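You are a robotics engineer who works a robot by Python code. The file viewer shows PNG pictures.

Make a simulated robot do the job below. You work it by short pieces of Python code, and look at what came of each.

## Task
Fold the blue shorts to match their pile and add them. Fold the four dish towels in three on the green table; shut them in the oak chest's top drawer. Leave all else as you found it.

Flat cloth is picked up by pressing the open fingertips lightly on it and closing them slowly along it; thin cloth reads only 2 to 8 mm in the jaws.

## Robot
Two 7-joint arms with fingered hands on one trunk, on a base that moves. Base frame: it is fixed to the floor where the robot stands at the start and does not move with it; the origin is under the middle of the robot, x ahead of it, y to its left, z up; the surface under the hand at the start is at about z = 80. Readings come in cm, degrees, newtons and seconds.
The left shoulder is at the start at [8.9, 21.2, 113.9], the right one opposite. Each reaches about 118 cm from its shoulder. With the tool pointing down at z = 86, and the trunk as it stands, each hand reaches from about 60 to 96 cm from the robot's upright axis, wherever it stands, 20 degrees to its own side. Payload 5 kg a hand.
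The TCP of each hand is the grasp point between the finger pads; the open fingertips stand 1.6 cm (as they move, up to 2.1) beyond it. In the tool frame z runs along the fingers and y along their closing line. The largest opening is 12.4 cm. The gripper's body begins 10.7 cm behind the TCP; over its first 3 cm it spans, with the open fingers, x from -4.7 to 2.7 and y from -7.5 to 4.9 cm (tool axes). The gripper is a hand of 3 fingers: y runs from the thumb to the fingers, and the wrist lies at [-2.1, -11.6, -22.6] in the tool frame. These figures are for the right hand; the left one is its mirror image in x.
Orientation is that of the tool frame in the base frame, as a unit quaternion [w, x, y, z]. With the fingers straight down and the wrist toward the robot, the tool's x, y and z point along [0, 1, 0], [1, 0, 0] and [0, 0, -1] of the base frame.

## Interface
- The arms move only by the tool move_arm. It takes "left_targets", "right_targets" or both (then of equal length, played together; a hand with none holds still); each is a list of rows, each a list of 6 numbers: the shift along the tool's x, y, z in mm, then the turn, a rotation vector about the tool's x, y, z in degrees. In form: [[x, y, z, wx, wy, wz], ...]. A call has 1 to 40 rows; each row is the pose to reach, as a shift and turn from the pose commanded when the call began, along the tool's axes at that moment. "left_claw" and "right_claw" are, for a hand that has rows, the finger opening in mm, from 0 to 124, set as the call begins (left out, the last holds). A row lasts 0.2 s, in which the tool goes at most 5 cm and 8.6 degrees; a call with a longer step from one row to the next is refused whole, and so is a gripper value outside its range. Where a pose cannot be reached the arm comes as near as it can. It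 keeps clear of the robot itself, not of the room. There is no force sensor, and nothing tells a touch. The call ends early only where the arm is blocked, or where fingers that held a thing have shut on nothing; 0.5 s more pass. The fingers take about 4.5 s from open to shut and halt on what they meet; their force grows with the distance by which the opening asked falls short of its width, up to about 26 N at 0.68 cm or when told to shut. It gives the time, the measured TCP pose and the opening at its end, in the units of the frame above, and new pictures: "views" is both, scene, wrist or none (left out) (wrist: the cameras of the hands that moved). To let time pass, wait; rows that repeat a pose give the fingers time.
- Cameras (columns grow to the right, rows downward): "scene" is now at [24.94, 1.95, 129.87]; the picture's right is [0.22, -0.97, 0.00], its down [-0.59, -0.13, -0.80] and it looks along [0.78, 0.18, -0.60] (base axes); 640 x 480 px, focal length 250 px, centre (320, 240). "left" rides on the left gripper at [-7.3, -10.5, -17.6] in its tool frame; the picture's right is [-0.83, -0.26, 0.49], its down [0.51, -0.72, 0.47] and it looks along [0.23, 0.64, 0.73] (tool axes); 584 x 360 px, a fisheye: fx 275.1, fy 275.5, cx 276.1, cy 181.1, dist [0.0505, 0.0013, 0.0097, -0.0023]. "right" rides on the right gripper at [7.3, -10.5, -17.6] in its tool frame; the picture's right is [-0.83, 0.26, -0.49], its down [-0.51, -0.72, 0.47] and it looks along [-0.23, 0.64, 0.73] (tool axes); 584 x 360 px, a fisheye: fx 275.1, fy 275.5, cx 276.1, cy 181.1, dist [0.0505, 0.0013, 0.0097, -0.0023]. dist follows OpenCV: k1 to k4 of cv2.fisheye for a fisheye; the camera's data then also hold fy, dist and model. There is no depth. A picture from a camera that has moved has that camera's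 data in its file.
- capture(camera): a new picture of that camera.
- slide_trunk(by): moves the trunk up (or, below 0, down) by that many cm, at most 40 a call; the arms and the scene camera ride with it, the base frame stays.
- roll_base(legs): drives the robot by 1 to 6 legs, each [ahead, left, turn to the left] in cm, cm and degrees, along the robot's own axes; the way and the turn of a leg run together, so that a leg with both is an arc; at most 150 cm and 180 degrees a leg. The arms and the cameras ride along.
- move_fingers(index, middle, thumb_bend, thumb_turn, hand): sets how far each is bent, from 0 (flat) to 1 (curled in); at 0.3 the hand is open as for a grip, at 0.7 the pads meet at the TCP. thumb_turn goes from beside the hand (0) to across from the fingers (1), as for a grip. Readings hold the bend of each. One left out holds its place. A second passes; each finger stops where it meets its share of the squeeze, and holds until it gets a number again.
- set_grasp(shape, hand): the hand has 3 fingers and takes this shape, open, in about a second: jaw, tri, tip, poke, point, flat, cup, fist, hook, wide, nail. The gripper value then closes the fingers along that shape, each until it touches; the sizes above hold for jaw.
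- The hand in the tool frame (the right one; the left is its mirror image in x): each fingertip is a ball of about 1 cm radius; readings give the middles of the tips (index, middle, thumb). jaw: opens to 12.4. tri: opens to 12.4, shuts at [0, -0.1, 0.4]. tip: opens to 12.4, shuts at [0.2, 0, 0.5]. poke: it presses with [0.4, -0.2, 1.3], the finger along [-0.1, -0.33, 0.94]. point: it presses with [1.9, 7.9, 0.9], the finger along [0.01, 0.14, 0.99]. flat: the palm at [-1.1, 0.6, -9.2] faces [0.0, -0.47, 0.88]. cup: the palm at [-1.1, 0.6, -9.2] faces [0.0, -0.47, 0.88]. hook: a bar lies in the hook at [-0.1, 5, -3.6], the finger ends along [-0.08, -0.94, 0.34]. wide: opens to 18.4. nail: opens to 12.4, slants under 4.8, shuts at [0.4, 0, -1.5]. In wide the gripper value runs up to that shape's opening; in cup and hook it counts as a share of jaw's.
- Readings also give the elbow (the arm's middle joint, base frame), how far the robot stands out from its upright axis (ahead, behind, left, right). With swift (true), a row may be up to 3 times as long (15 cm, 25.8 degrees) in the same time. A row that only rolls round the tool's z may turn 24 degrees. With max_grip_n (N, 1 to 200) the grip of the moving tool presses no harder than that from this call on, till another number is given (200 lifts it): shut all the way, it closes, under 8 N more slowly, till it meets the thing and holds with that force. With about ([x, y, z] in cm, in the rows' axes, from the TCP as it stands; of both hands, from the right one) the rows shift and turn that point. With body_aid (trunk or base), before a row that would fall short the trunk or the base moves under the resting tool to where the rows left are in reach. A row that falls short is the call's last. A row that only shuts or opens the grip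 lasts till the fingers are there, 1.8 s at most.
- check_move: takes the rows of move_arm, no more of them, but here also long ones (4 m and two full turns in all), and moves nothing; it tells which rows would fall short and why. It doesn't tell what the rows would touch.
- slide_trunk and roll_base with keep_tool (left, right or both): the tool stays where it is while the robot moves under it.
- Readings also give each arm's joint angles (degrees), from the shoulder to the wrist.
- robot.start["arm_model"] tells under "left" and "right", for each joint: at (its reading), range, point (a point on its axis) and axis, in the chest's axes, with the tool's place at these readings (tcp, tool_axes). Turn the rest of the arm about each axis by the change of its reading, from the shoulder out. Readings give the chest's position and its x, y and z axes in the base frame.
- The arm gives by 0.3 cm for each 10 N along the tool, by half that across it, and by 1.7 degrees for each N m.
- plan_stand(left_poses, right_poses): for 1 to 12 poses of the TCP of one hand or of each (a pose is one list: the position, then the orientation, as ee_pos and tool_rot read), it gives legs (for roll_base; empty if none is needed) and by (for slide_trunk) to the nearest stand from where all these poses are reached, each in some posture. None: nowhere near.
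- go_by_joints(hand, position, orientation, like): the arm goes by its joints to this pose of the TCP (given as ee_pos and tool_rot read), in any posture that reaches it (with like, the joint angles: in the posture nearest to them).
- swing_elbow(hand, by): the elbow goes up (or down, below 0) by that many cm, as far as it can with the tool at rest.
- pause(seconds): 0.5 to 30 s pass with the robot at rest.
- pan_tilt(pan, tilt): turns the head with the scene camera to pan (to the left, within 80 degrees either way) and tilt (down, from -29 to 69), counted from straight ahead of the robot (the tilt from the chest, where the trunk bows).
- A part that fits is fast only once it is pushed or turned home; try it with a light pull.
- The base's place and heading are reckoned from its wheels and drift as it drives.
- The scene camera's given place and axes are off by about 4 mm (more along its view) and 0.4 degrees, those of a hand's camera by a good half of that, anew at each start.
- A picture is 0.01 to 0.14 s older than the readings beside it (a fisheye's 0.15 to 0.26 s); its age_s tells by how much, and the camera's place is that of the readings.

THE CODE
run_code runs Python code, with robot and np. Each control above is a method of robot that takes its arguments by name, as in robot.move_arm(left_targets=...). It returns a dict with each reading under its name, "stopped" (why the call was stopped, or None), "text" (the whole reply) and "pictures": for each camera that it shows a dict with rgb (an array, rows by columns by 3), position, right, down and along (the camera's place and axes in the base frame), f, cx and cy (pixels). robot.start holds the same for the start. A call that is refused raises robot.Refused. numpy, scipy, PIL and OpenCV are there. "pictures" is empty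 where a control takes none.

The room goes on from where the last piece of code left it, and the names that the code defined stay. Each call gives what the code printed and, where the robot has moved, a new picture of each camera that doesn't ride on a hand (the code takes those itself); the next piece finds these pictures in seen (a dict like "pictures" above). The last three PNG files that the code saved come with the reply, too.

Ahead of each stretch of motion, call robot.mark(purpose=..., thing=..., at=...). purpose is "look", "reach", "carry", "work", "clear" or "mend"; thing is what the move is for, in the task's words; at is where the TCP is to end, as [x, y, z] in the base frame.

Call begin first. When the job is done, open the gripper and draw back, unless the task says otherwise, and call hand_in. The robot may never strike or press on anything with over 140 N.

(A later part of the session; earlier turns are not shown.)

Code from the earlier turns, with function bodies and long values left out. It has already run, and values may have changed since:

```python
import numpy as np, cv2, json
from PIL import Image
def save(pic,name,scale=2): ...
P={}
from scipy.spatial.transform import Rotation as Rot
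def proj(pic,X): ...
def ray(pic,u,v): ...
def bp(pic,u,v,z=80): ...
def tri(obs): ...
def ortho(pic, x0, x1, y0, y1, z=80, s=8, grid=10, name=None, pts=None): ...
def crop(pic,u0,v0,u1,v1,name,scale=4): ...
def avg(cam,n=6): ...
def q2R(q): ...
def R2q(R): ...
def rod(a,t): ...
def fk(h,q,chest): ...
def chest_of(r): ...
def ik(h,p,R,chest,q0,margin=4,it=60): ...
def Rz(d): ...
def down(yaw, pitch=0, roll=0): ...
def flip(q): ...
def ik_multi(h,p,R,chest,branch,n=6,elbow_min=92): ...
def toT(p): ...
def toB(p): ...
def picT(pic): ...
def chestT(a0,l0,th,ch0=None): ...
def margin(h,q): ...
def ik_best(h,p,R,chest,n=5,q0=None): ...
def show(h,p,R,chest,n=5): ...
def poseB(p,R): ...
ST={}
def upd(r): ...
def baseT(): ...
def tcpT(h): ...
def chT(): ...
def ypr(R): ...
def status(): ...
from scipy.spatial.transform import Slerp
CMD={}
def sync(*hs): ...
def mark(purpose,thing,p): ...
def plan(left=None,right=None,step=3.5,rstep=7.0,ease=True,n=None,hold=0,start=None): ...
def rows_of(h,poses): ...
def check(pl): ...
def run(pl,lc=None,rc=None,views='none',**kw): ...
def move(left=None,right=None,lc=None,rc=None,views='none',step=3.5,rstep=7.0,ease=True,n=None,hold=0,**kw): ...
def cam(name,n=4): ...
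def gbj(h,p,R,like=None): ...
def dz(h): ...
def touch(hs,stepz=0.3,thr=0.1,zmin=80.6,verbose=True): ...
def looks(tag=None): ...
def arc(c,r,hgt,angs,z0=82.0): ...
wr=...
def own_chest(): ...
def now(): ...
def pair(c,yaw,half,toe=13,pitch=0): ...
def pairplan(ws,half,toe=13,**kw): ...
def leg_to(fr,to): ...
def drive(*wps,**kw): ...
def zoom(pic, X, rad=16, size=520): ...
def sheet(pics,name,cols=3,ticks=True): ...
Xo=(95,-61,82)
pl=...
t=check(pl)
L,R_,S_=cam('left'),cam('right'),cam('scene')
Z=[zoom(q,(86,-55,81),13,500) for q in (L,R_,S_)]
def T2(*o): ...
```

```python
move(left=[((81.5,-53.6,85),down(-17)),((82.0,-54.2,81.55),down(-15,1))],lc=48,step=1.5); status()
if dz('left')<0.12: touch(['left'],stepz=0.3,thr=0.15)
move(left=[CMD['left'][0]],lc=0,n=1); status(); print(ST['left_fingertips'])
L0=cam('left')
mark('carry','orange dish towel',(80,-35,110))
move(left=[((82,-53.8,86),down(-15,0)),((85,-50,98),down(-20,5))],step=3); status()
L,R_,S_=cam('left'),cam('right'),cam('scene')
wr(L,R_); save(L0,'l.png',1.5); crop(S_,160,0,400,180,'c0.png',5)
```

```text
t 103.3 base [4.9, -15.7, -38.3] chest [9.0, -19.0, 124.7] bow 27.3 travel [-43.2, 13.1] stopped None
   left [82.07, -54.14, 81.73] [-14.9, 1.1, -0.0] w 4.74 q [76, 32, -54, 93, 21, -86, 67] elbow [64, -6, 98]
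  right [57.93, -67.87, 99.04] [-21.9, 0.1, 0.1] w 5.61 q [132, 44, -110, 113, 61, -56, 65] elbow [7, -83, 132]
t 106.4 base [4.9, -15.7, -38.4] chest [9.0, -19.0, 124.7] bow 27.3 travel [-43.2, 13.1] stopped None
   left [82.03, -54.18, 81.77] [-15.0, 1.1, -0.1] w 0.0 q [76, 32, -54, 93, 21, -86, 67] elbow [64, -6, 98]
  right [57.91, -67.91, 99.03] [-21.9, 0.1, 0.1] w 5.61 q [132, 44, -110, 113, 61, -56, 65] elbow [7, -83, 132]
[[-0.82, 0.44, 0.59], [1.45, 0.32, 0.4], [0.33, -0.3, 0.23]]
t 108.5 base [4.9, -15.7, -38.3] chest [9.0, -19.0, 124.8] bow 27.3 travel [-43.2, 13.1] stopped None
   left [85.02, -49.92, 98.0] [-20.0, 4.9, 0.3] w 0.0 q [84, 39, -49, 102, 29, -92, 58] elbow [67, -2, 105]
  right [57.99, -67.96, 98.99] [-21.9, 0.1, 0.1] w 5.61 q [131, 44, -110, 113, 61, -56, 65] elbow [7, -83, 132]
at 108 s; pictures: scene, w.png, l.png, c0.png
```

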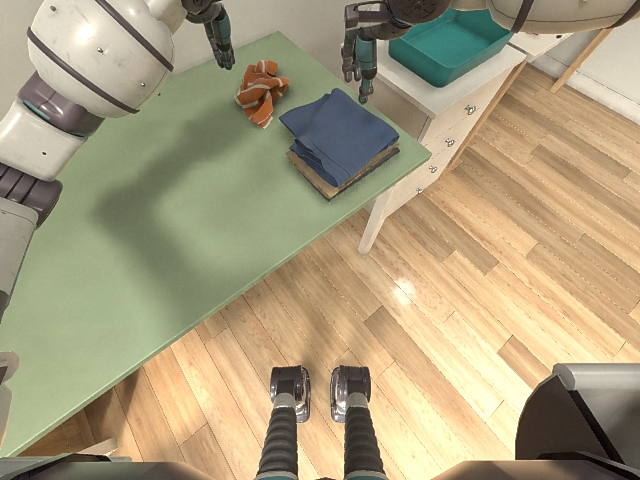

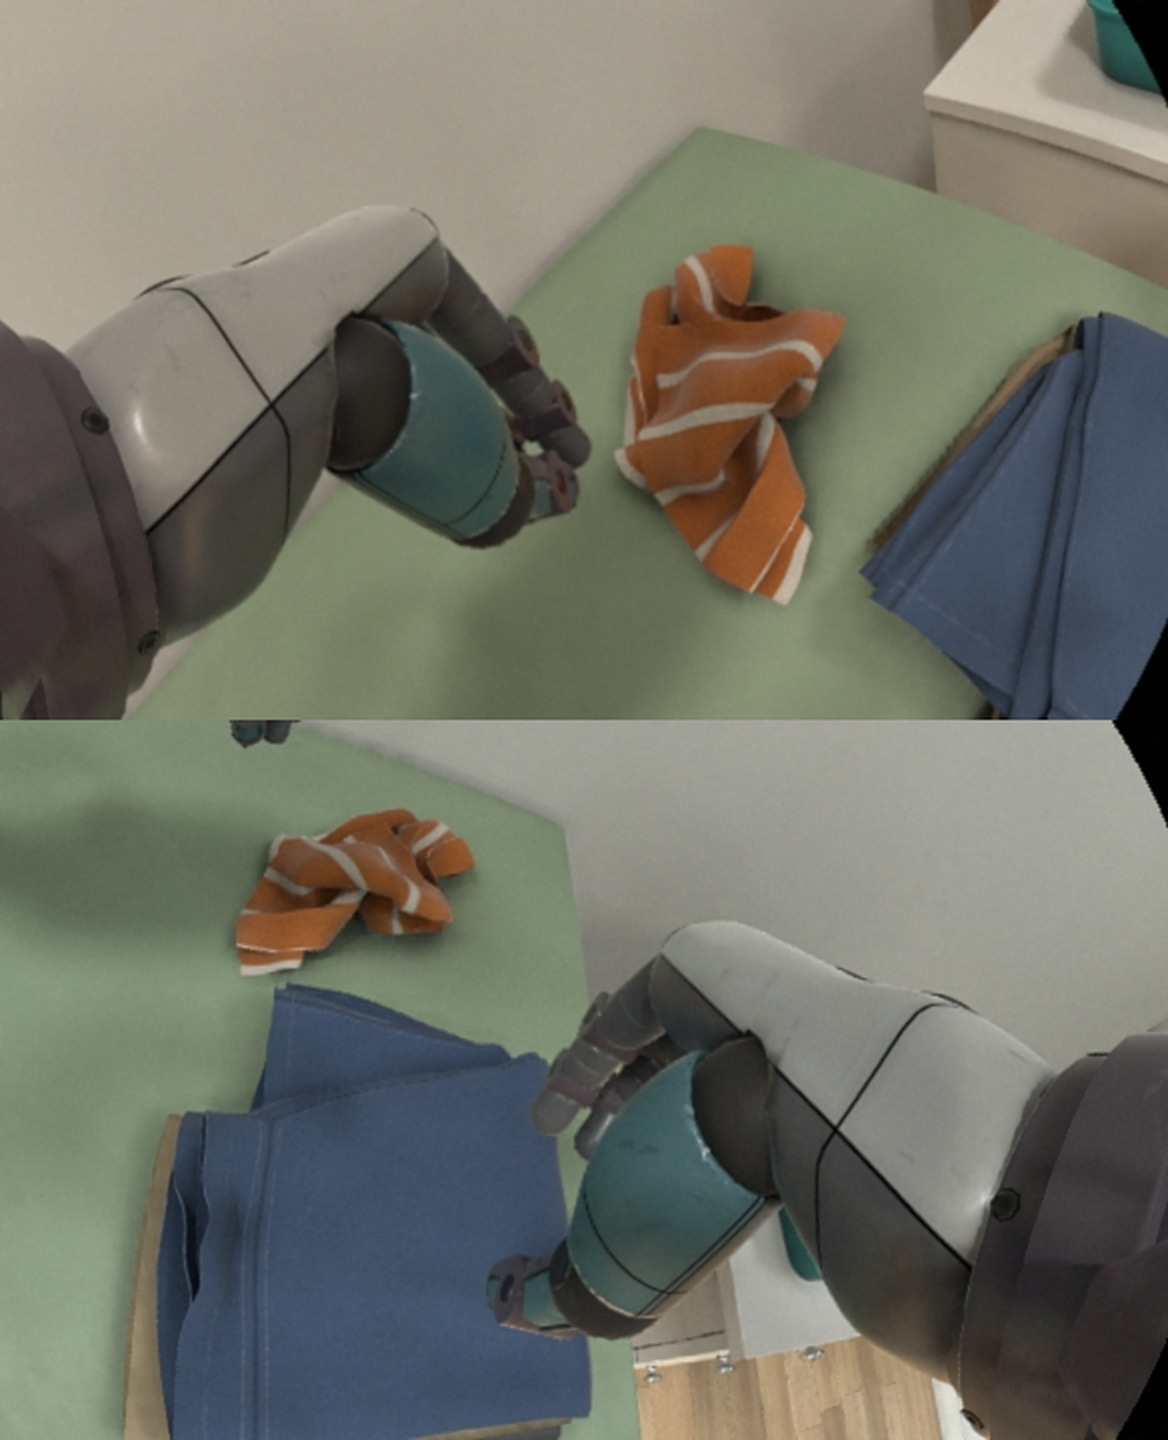

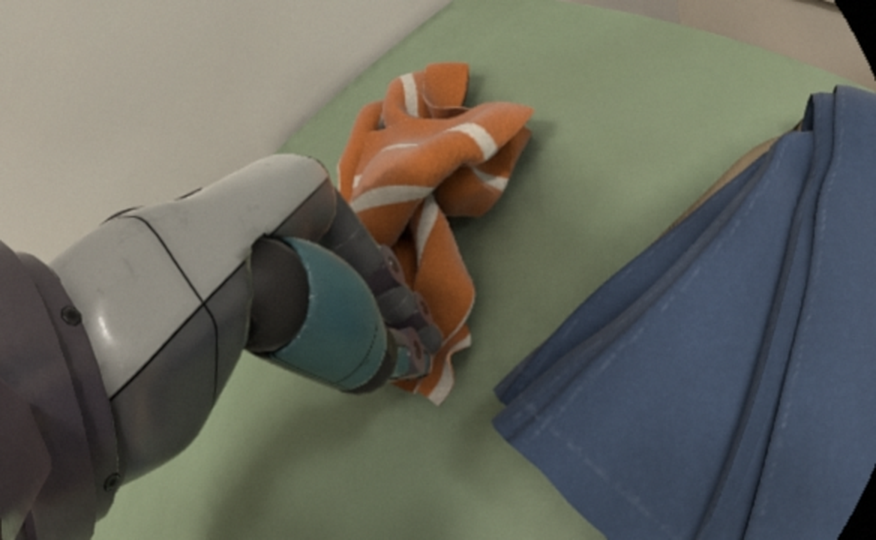

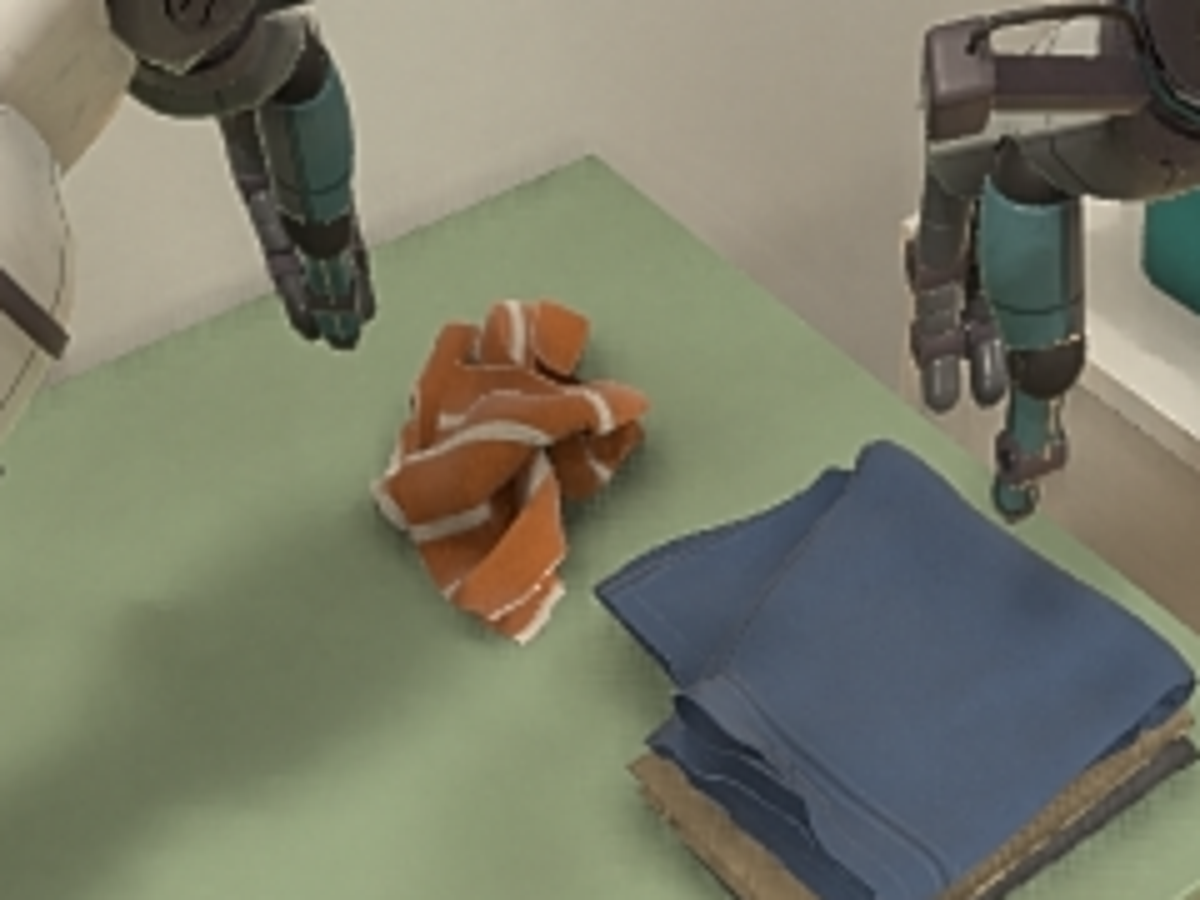

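```python
Image.fromarray(np.hstack([ortho(q,72,112,-78,-42,z=z,s=20,grid=2) for q,z in ((L,80.7),(S_,80.9))])).save('o0.png')
```

```text
at 108 s; pictures: o0.png
```

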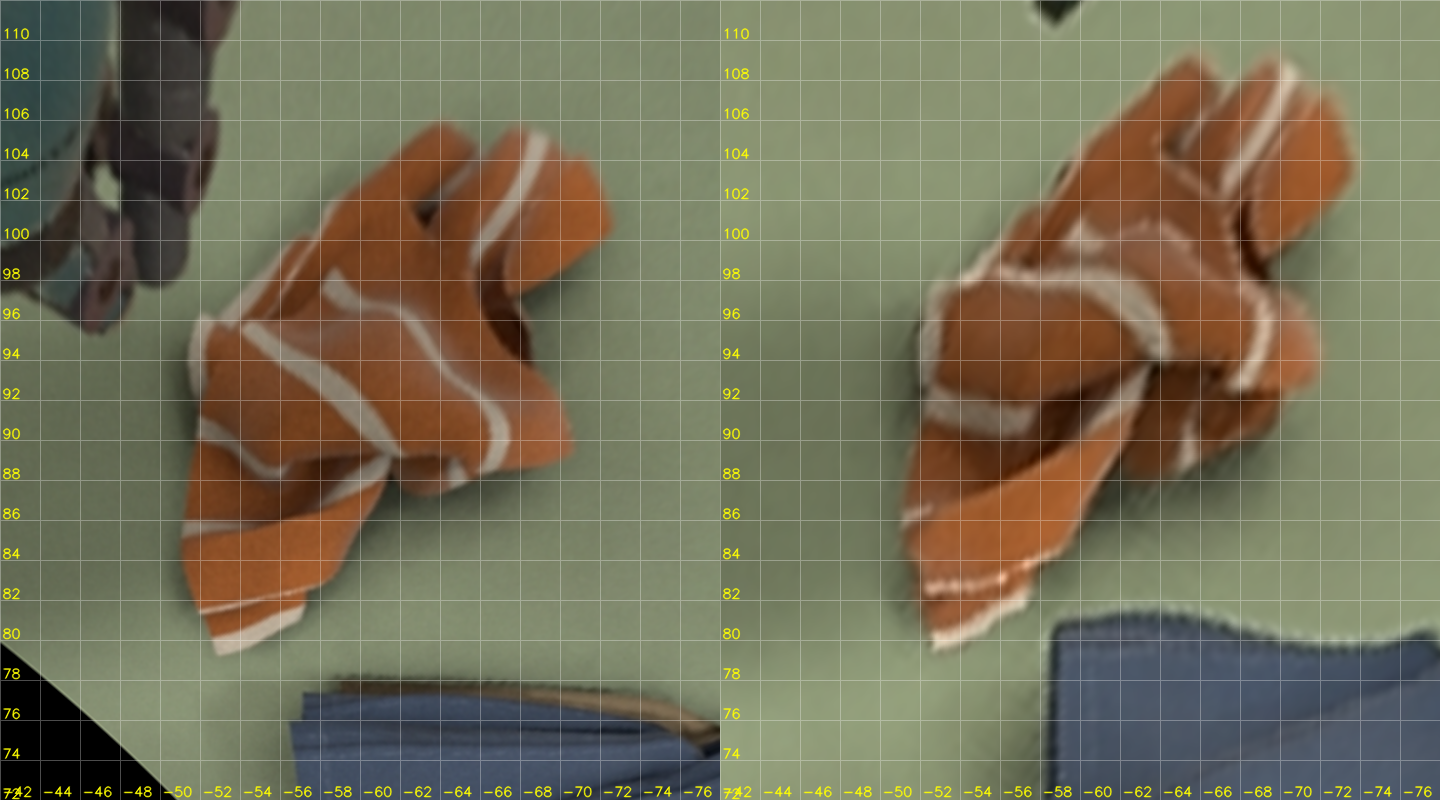

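```python
def held(h):
    t=np.array(ST[h+'_fingertips']); g=(t[0,1]+t[1,1])/2-t[2,1]; return round(float(g),2)
mark('mend','orange dish towel',(83.8,-54.5,81.6))
move(left=[((83.8,-54,88),down(-12,5)),((83.8,-54.4,84),down(-10,5))],lc=46,step=2); 
move(left=[((83.8,-54.5,81.55),down(-10,5))],step=1.5); status(); print(ST['left_fingertips'])
if dz('left')<0.2: touch(['left'],stepz=0.25,thr=0.2)
move(left=[CMD['left'][0]],lc=0,n=1); status(); print(ST['left_fingertips'],held('left'))
L0=cam('left'); save(L0,'l.png',1.5)
if held('left')>1.2:
    mark('carry','orange dish towel',(80,-35,110))
    move(left=[((84,-54,86),down(-10,3)),((86,-51,98),down(-20,5))],step=3); status(); print(held('left'))
    L,R_,S_=cam('left'),cam('right'),cam('scene')
    wr(L,R_); crop(S_,160,0,400,180,'c0.png',5)
```

```text
dev left [-0.02  0.08  0.37]
t 112.0 base [4.9, -15.7, -38.3] chest [8.9, -19.0, 124.7] bow 27.2 travel [-43.2, 13.1] stopped None
   left [83.78, -54.42, 81.92] [-10.1, 4.9, -0.2] w 4.63 q [76, 31, -55, 91, 16, -87, 72] elbow [64, -7, 98]
  right [57.9, -67.86, 99.05] [-21.9, 0.1, 0.1] w 5.61 q [131, 44, -110, 113, 61, -56, 65] elbow [7, -83, 132]
[[-0.78, 3.21, 0.5], [1.61, 3.31, 0.48], [-0.01, -3.39, 0.31]]
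  dev left [0.04 0.05 0.3 ]
t 114.5 base [4.9, -15.7, -38.3] chest [9.0, -19.0, 124.7] bow 27.3 travel [-43.2, 13.1] stopped None
   left [83.84, -54.45, 81.85] [-10.1, 5.1, -0.2] w 0.0 q [76, 31, -55, 91, 16, -87, 72] elbow [64, -7, 98]
  right [57.94, -67.88, 99.03] [-21.9, 0.1, 0.1] w 5.61 q [131, 44, -110, 113, 61, -56, 65] elbow [7, -83, 132]
[[-0.77, 0.37, 0.48], [1.6, 0.29, 0.43], [-0.02, -1.57, 0.34]] 1.9
t 116.7 base [4.9, -15.7, -38.3] chest [9.0, -19.0, 124.8] bow 27.2 travel [-43.2, 13.1] stopped None
   left [86.02, -50.91, 98.01] [-19.7, 5.0, -0.2] w 0.0 q [84, 38, -48, 99, 29, -91, 58] elbow [67, -3, 104]
  right [57.99, -67.91, 99.0] [-21.9, 0.1, 0.1] w 5.61 q [131, 44, -110, 113, 61, -56, 65] elbow [7, -83, 132]
1.69
at 117 s; pictures: scene, l.png, w.png, c0.png
```

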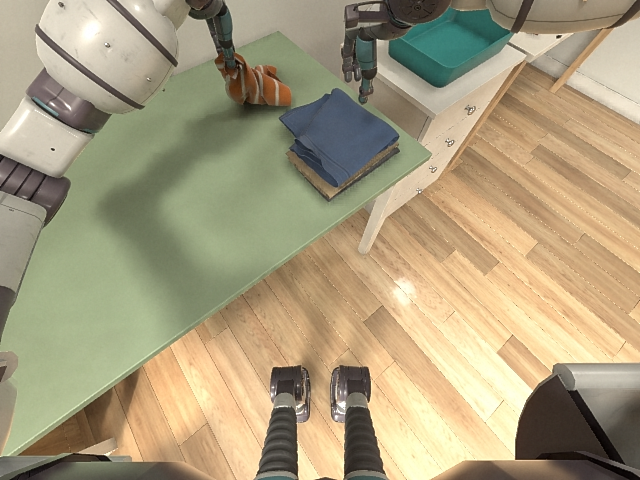

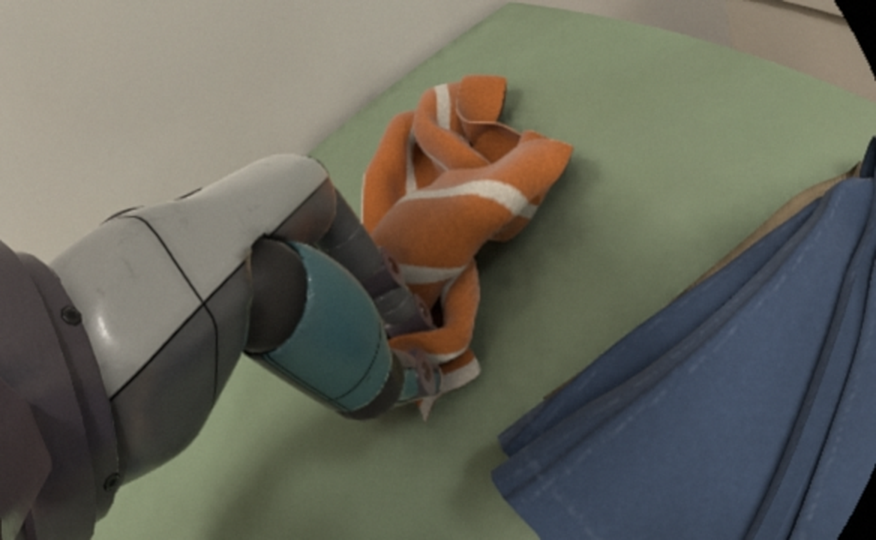

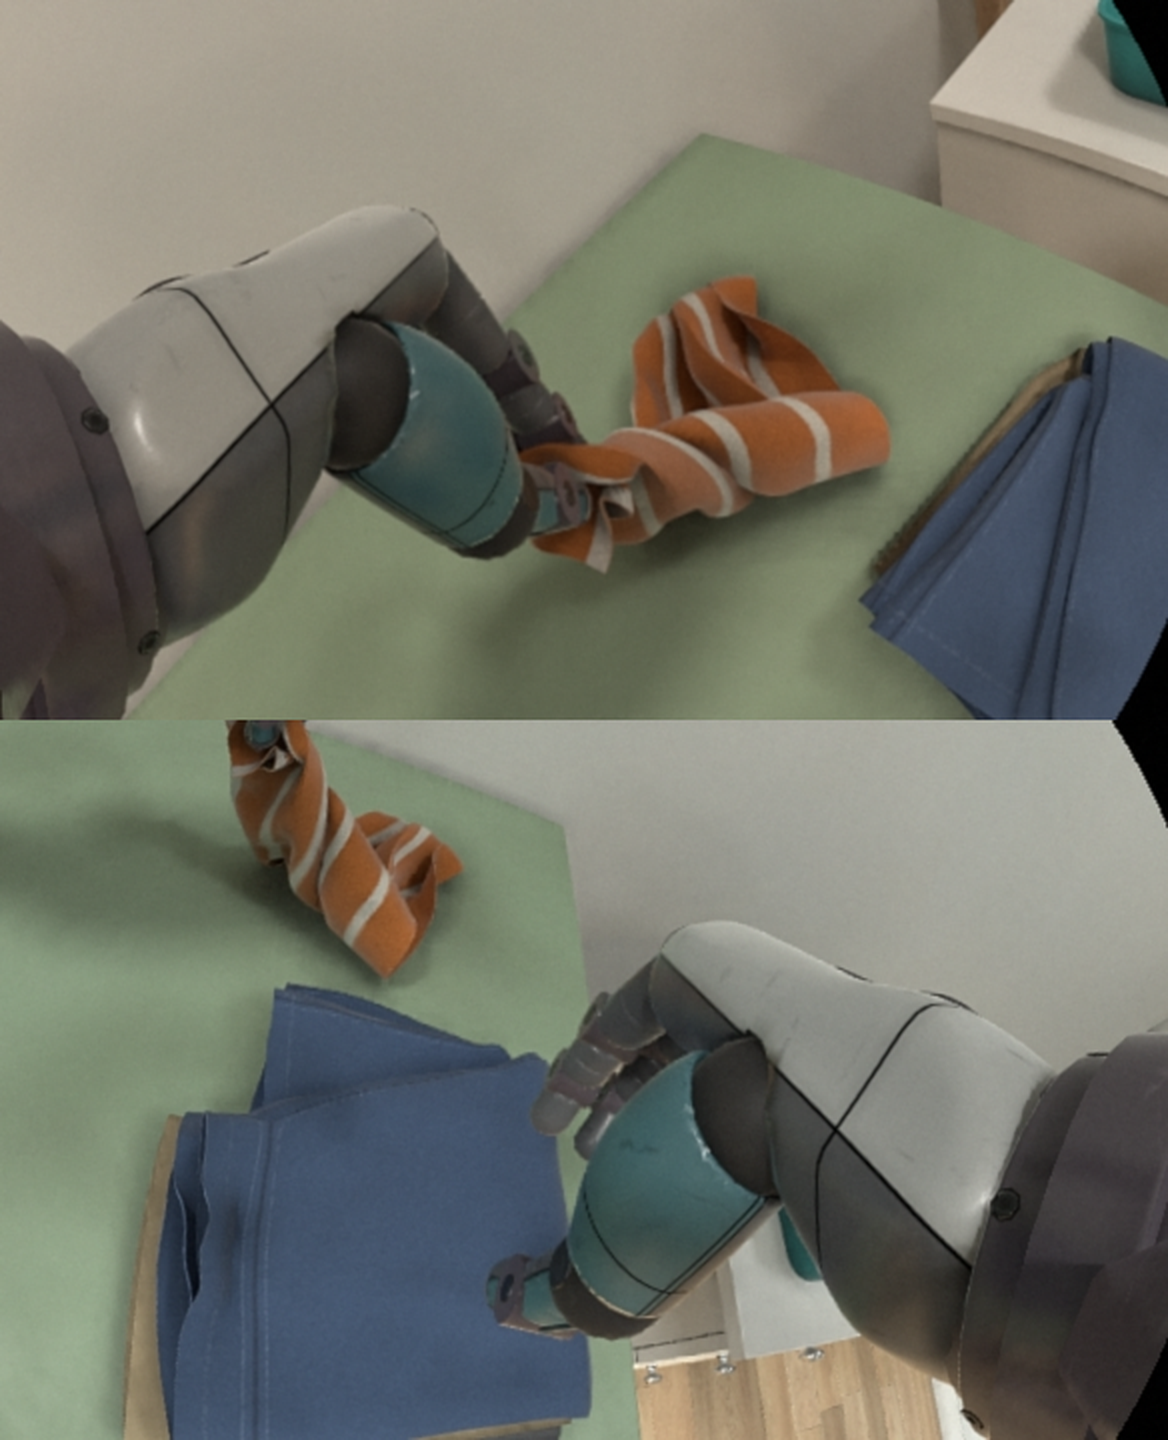

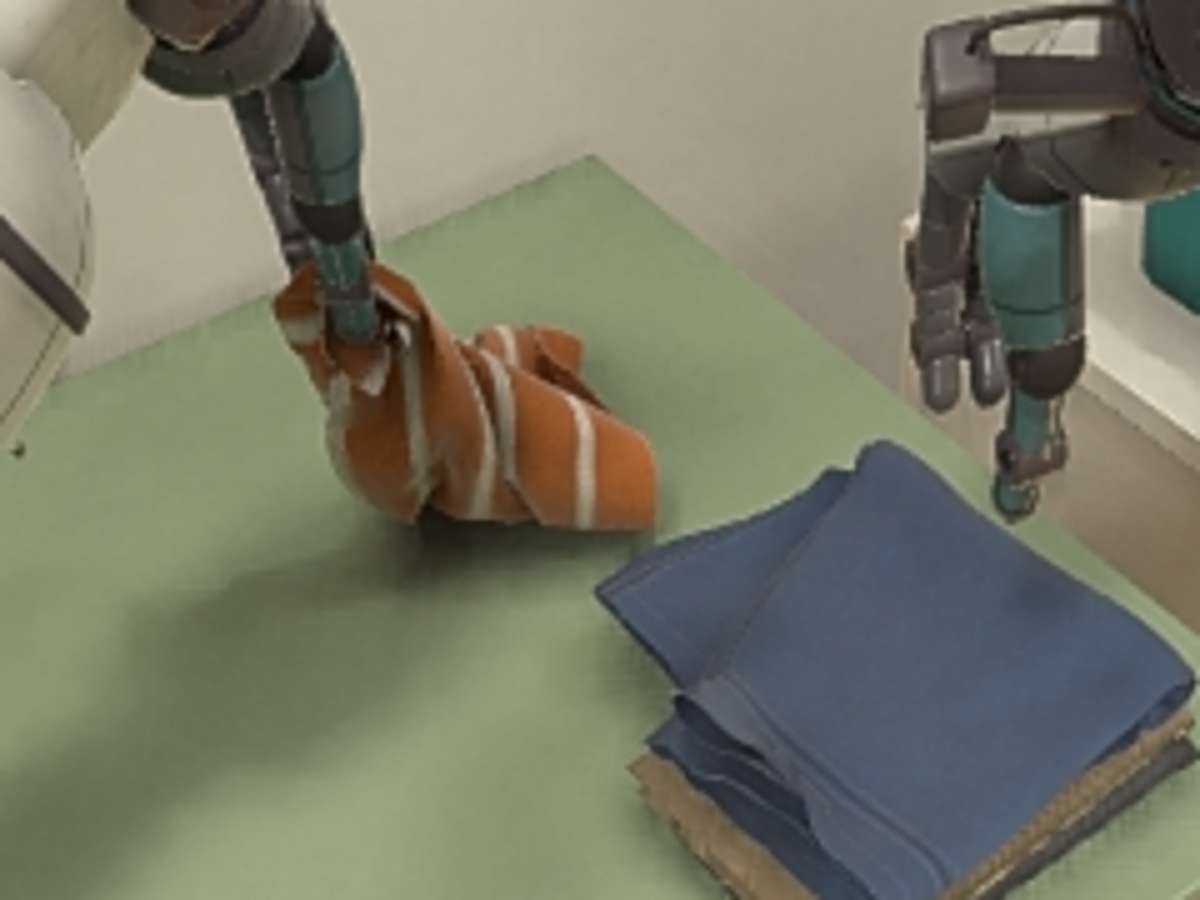

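```python
def rob(x,y,z,yaw=0,pitch=0,roll=0):
    a0,l0,th=baseT(); return (Rz(th)@np.array([x,y,0.])+[a0,l0,z],down(yaw+th,pitch,roll))
mark('carry','orange dish towel',(80,10,134))
pl=plan(left=[((88,-47,112),down(-28,20)),rob(82,22,126,-5,40),rob(80,16,136,-20,50)],right=[rob(72,-12,99,18),rob(70,-18,99,25,10),rob(70,-22,99,30,20)],step=4)
t=check(pl); print(t[:200])
if t.startswith('every row'):
    run(pl); 
    drive((0,0,0)); upd(robot.pan_tilt(pan=0,tilt=46)); status(); print(held('left'))
    L,R_,S_=cam('left'),cam('right'),cam('scene')
    wr(L,R_); save(S_,'s.png')
```

```text
every row is in reach
left fingertips at the last pose, as now bent (base frame): [[88.7, -31.3, 136.0], [90.0, -29.5, 135.9], [88.3, -29.9, 134.7]]
right fingertips at the last pose, as now bent (bas
t 123.9 base [-0.4, 0.2, -0.1] chest [5.1, -0.1, 124.6] bow 27.3 travel [-43.2, 13.2] stopped None
   left [79.74, 15.87, 135.99] [-19.7, 49.9, -0.3] w 0.0 q [95, 48, -37, 118, 39, -58, 39] elbow [39, 55, 114]
  right [69.65, -22.1, 99.08] [29.9, 20.1, 0.0] w 5.61 q [129, 71, -113, 124, 44, -29, 51] elbow [26, -65, 126]
1.67
at 124 s; pictures: scene, w.png, s.png
```

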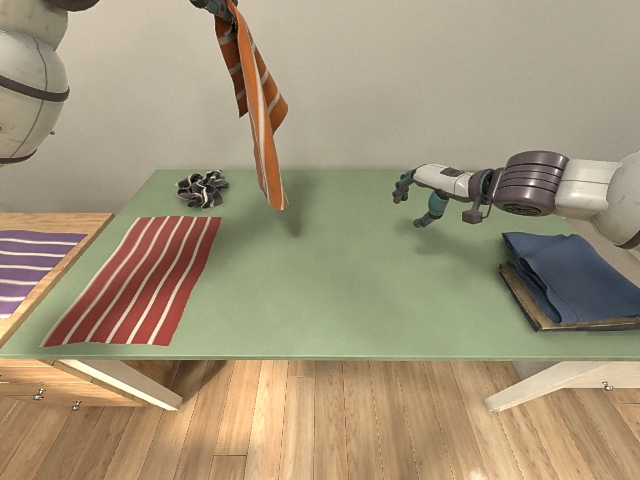

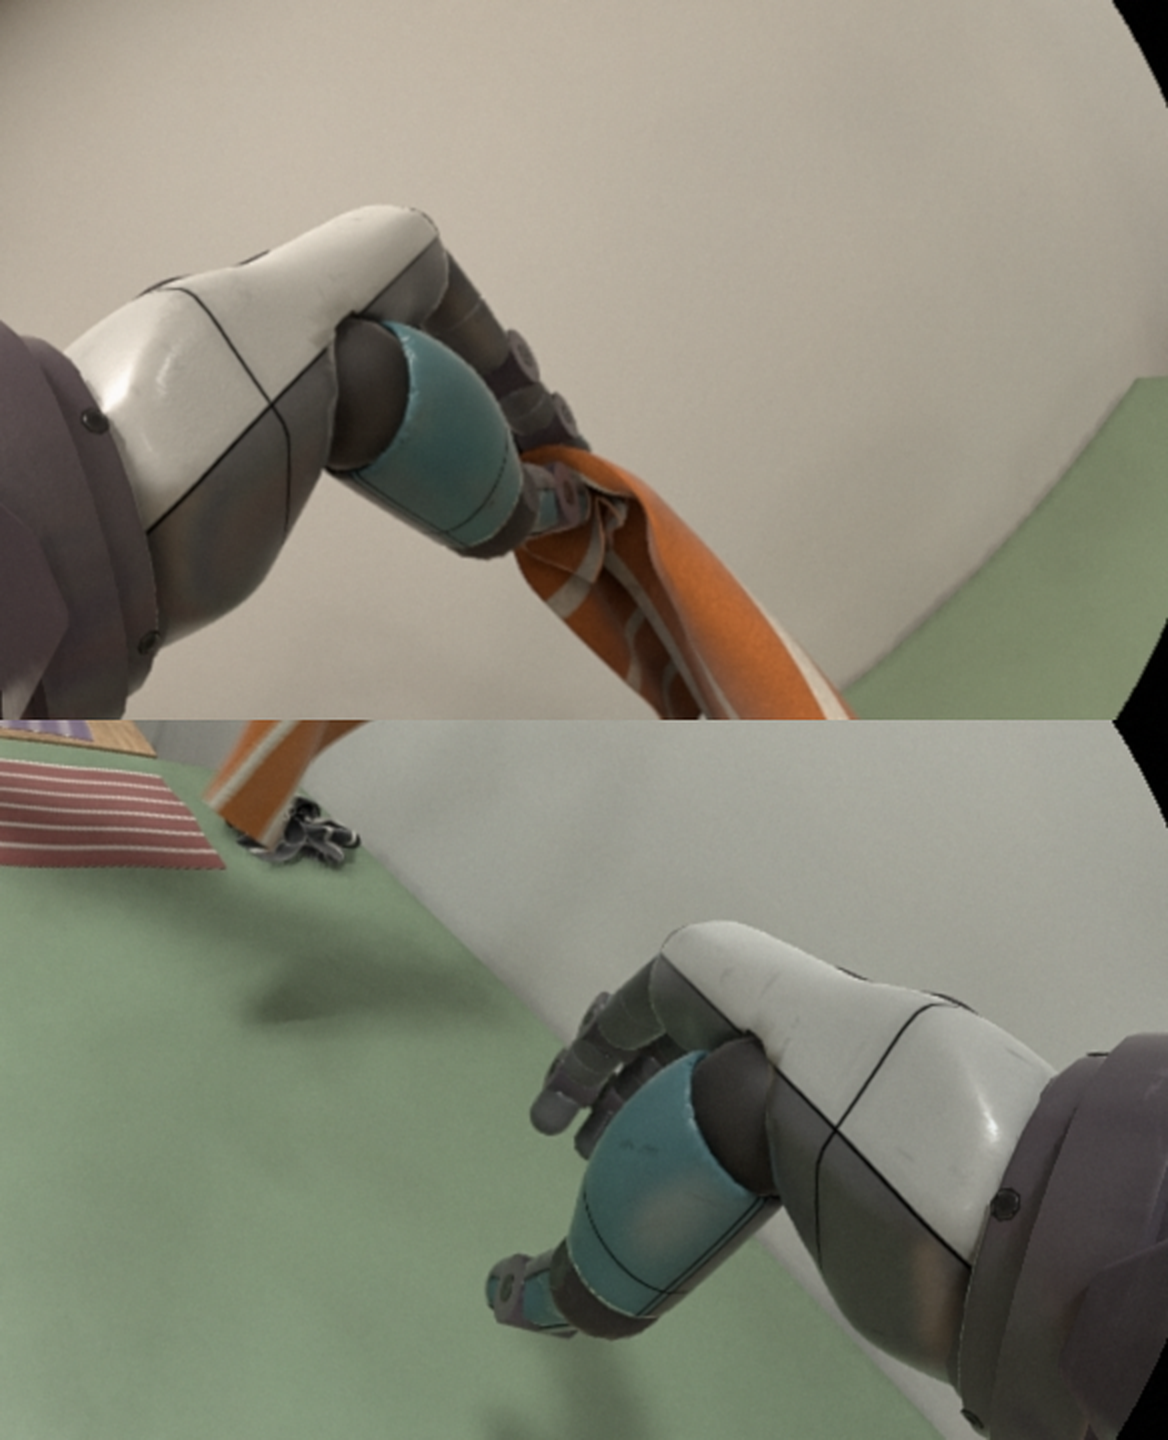

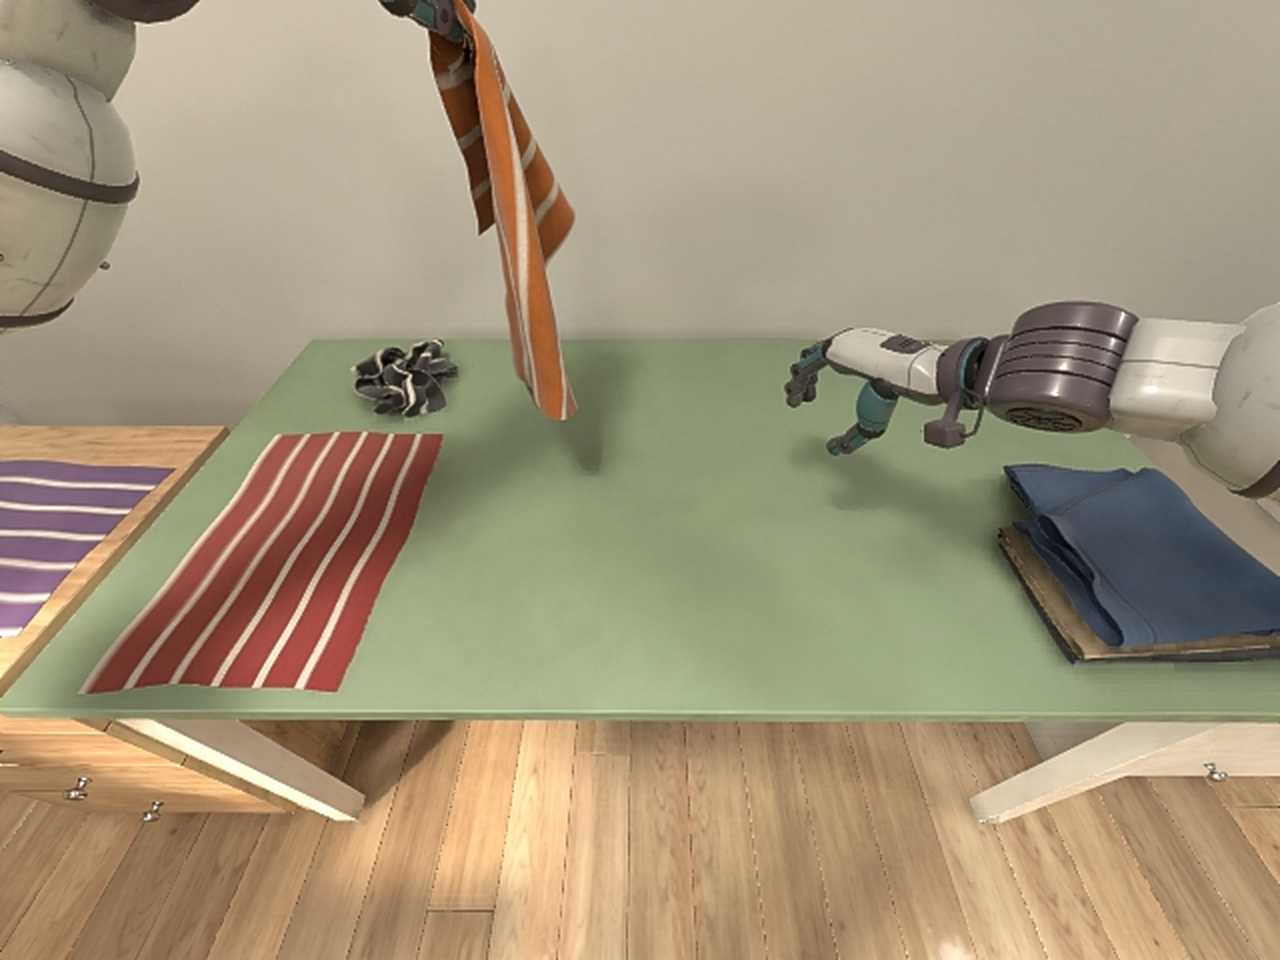

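```python
mark('reach','orange dish towel',(78,16,112))
pl=plan(right=[((68,-14,106),down(25,35)),((66,-6,112),down(15,50))],step=4); print(check(pl)[:100])
run(pl); status()
L,R_,S_=cam('left',2),cam('right',2),cam('scene',2)
wr(L,R_)
Z=[zoom(q,(80,16,112),28,700) for q in (S_,R_)]; sheet(Z,'z.png',2)
```

```text
every row is in reach
right fingertips at the last pose, as now bent (base frame): [[67.2, 13.8, 114
t 126.4 base [-0.4, 0.2, -0.1] chest [5.1, -0.2, 124.7] bow 27.3 travel [-43.2, 13.2] stopped None
   left [79.73, 15.84, 136.01] [-19.8, 49.9, -0.0] w 0.0 q [95, 48, -37, 118, 39, -58, 40] elbow [39, 55, 114]
  right [65.93, -5.99, 111.98] [14.8, 50.1, 0.0] w 5.6 q [112, 55, -95, 142, -7, -73, 93] elbow [37, -58, 121]
at 127 s; pictures: scene, w.png, z.png
```

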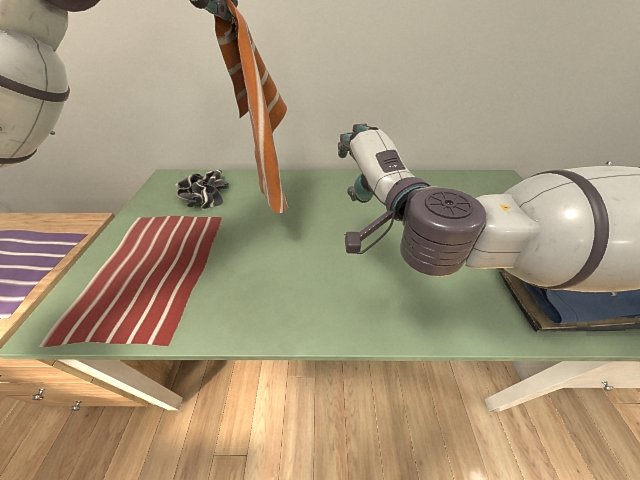

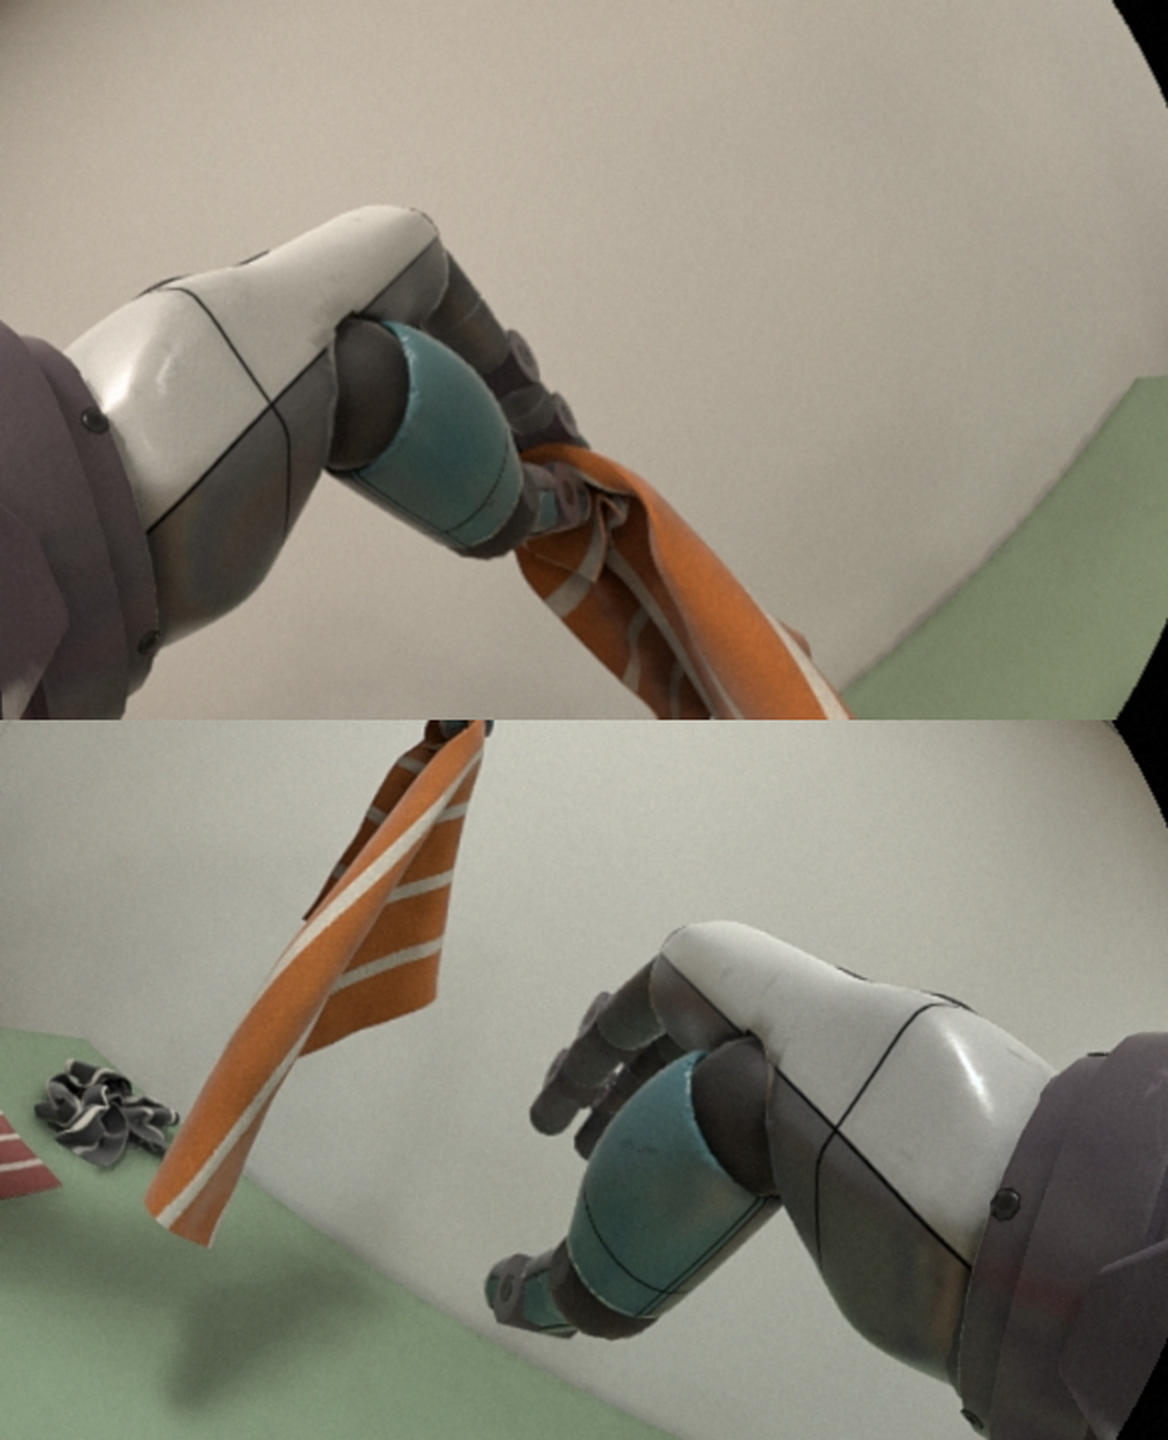

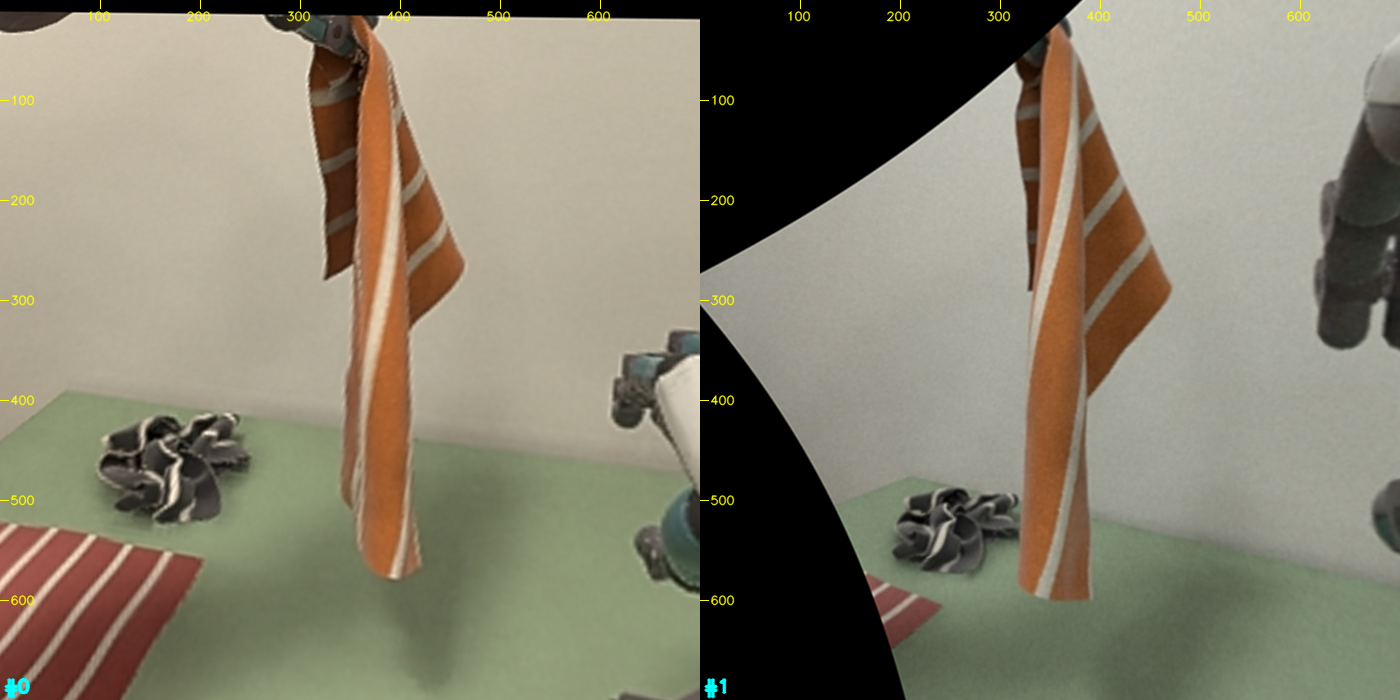

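```python
B=T2((0,325,280),(1,331,291)); F=T2((0,465,268),(1,472,290)); C=T2((0,421,565),(1,392,600)); T2((0,398,578),(1,342,596))
print('stripe ends on short edge'); T2((0,326,232),(1,327,238)); T2((0,321,168),(1,322,176)); T2((0,311,100),(1,317,112))
print('front roll left/right edges at z~115 (rays)')
for i,u in((0,357),(0,407),(1,334),(1,385)):
    d=ray(Z[i],u,290); p=Z[i]['position']; print(i,u,[np.round(p+d*(a-p[0])/d[0],1).tolist() for a in(74,78,82)])
```

```text
[ 81.9  18.8 116.9] [[-1.9, 1.4], [1.8, -1.2]]
[ 87.9   8.3 117. ] [[-1.9, 0.8], [1.8, -0.8]]
[72.7  8.5 97.5] [[-2.7, 4.8], [3.9, -5.8]]
[ 67.7   9.3 100. ] [[-2.3, 4.9], [3.9, -6.2]]
stripe ends on short edge
[ 80.7  18.3 121.2] [[-2.7, 1.8], [2.6, -1.7]]
[ 80.4  18.6 126.2] [[-3.1, 1.9], [2.8, -1.8]]
[ 80.2  19.1 131.1] [[-1.4, 0.8], [1.2, -0.8]]
front roll left/right edges at z~115 (rays)
0 357 [[74.0, 13.8, 119.4], [78.0, 14.9, 117.9], [82.0, 16.0, 116.4]]
0 407 [[74.0, 10.3, 119.7], [78.0, 11.1, 118.3], [82.0, 11.9, 116.8]]
1 334 [[74.0, 13.8, 116.5], [78.0, 16.3, 116.7], [82.0, 18.7, 116.9]]
1 385 [[74.0, 10.0, 116.5], [78.0, 12.0, 116.6], [82.0, 13.9, 116.8]]
at 127 s; pictures: none, as the robot has not moved
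```

```python
def side(h,psi,up=0):
    # fingers point along yaw psi (raised by 'up' deg), camera side on top, closing line level
    z=np.array([np.cos(np.radians(psi))*np.cos(np.radians(up)),np.sin(np.radians(psi))*np.cos(np.radians(up)),np.sin(np.radians(up))])
    y=np.array([np.sin(np.radians(psi)),-np.cos(np.radians(psi)),0.])*(1 if h=='right' else -1)
    return np.column_stack([np.cross(y,z),y,z])
Ra,Rb=CMD['right'][1],side('right',-12,5)
Rm=Slerp([0,1],Rot.from_matrix([Ra,Rb]))([0.6]).as_matrix()[0]
pl=plan(left=[((82,9,136),down(-8,50)),((82,3,136),down(5,50))],right=[((65,2,116),Rm),((69,9,118.5),Rb)],step=3,rstep=7)
t=check(pl); print(len(pl['left']),t[:400])
if t.startswith('every row'):
    run(pl,rc=64); status()
    L,R_,S_=cam('left',2),cam('right',2),cam('scene',2)
    wr(L,R_)
    Z=[zoom(q,(82,4,118),20,700) for q in (S_,R_)]; sheet(Z,'z.png',2)
```

```text
18 every row is in reach
left fingertips at the last pose, as now bent (base frame): [[79.1, 24.0, 135.9], [78.2, 26.0, 135.9], [77.7, 24.3, 134.7]]
right fingertips at the last pose, as now bent (base frame): [[64.8, 23.1, 119.4], [65.0, 23.2, 116.9], [64.3, 30.8, 118.5]]
t 132.3 base [-0.4, 0.2, -0.1] chest [5.1, -0.1, 124.6] bow 27.4 travel [-43.2, 13.2] stopped None
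   left [82.0, 3.05, 136.01] [4.7, 50.0, 0.2] w 0.0 q [111, 29, -59, 114, 9, -91, 62] elbow [50, 42, 121]
  right [69.01, 8.98, 118.4] [-102.1, 0.2, 94.9] w 6.33 q [69, -9, -57, 102, -80, -115, 138] elbow [39, -11, 90]
at 133 s; pictures: scene, w.png, z.png
```

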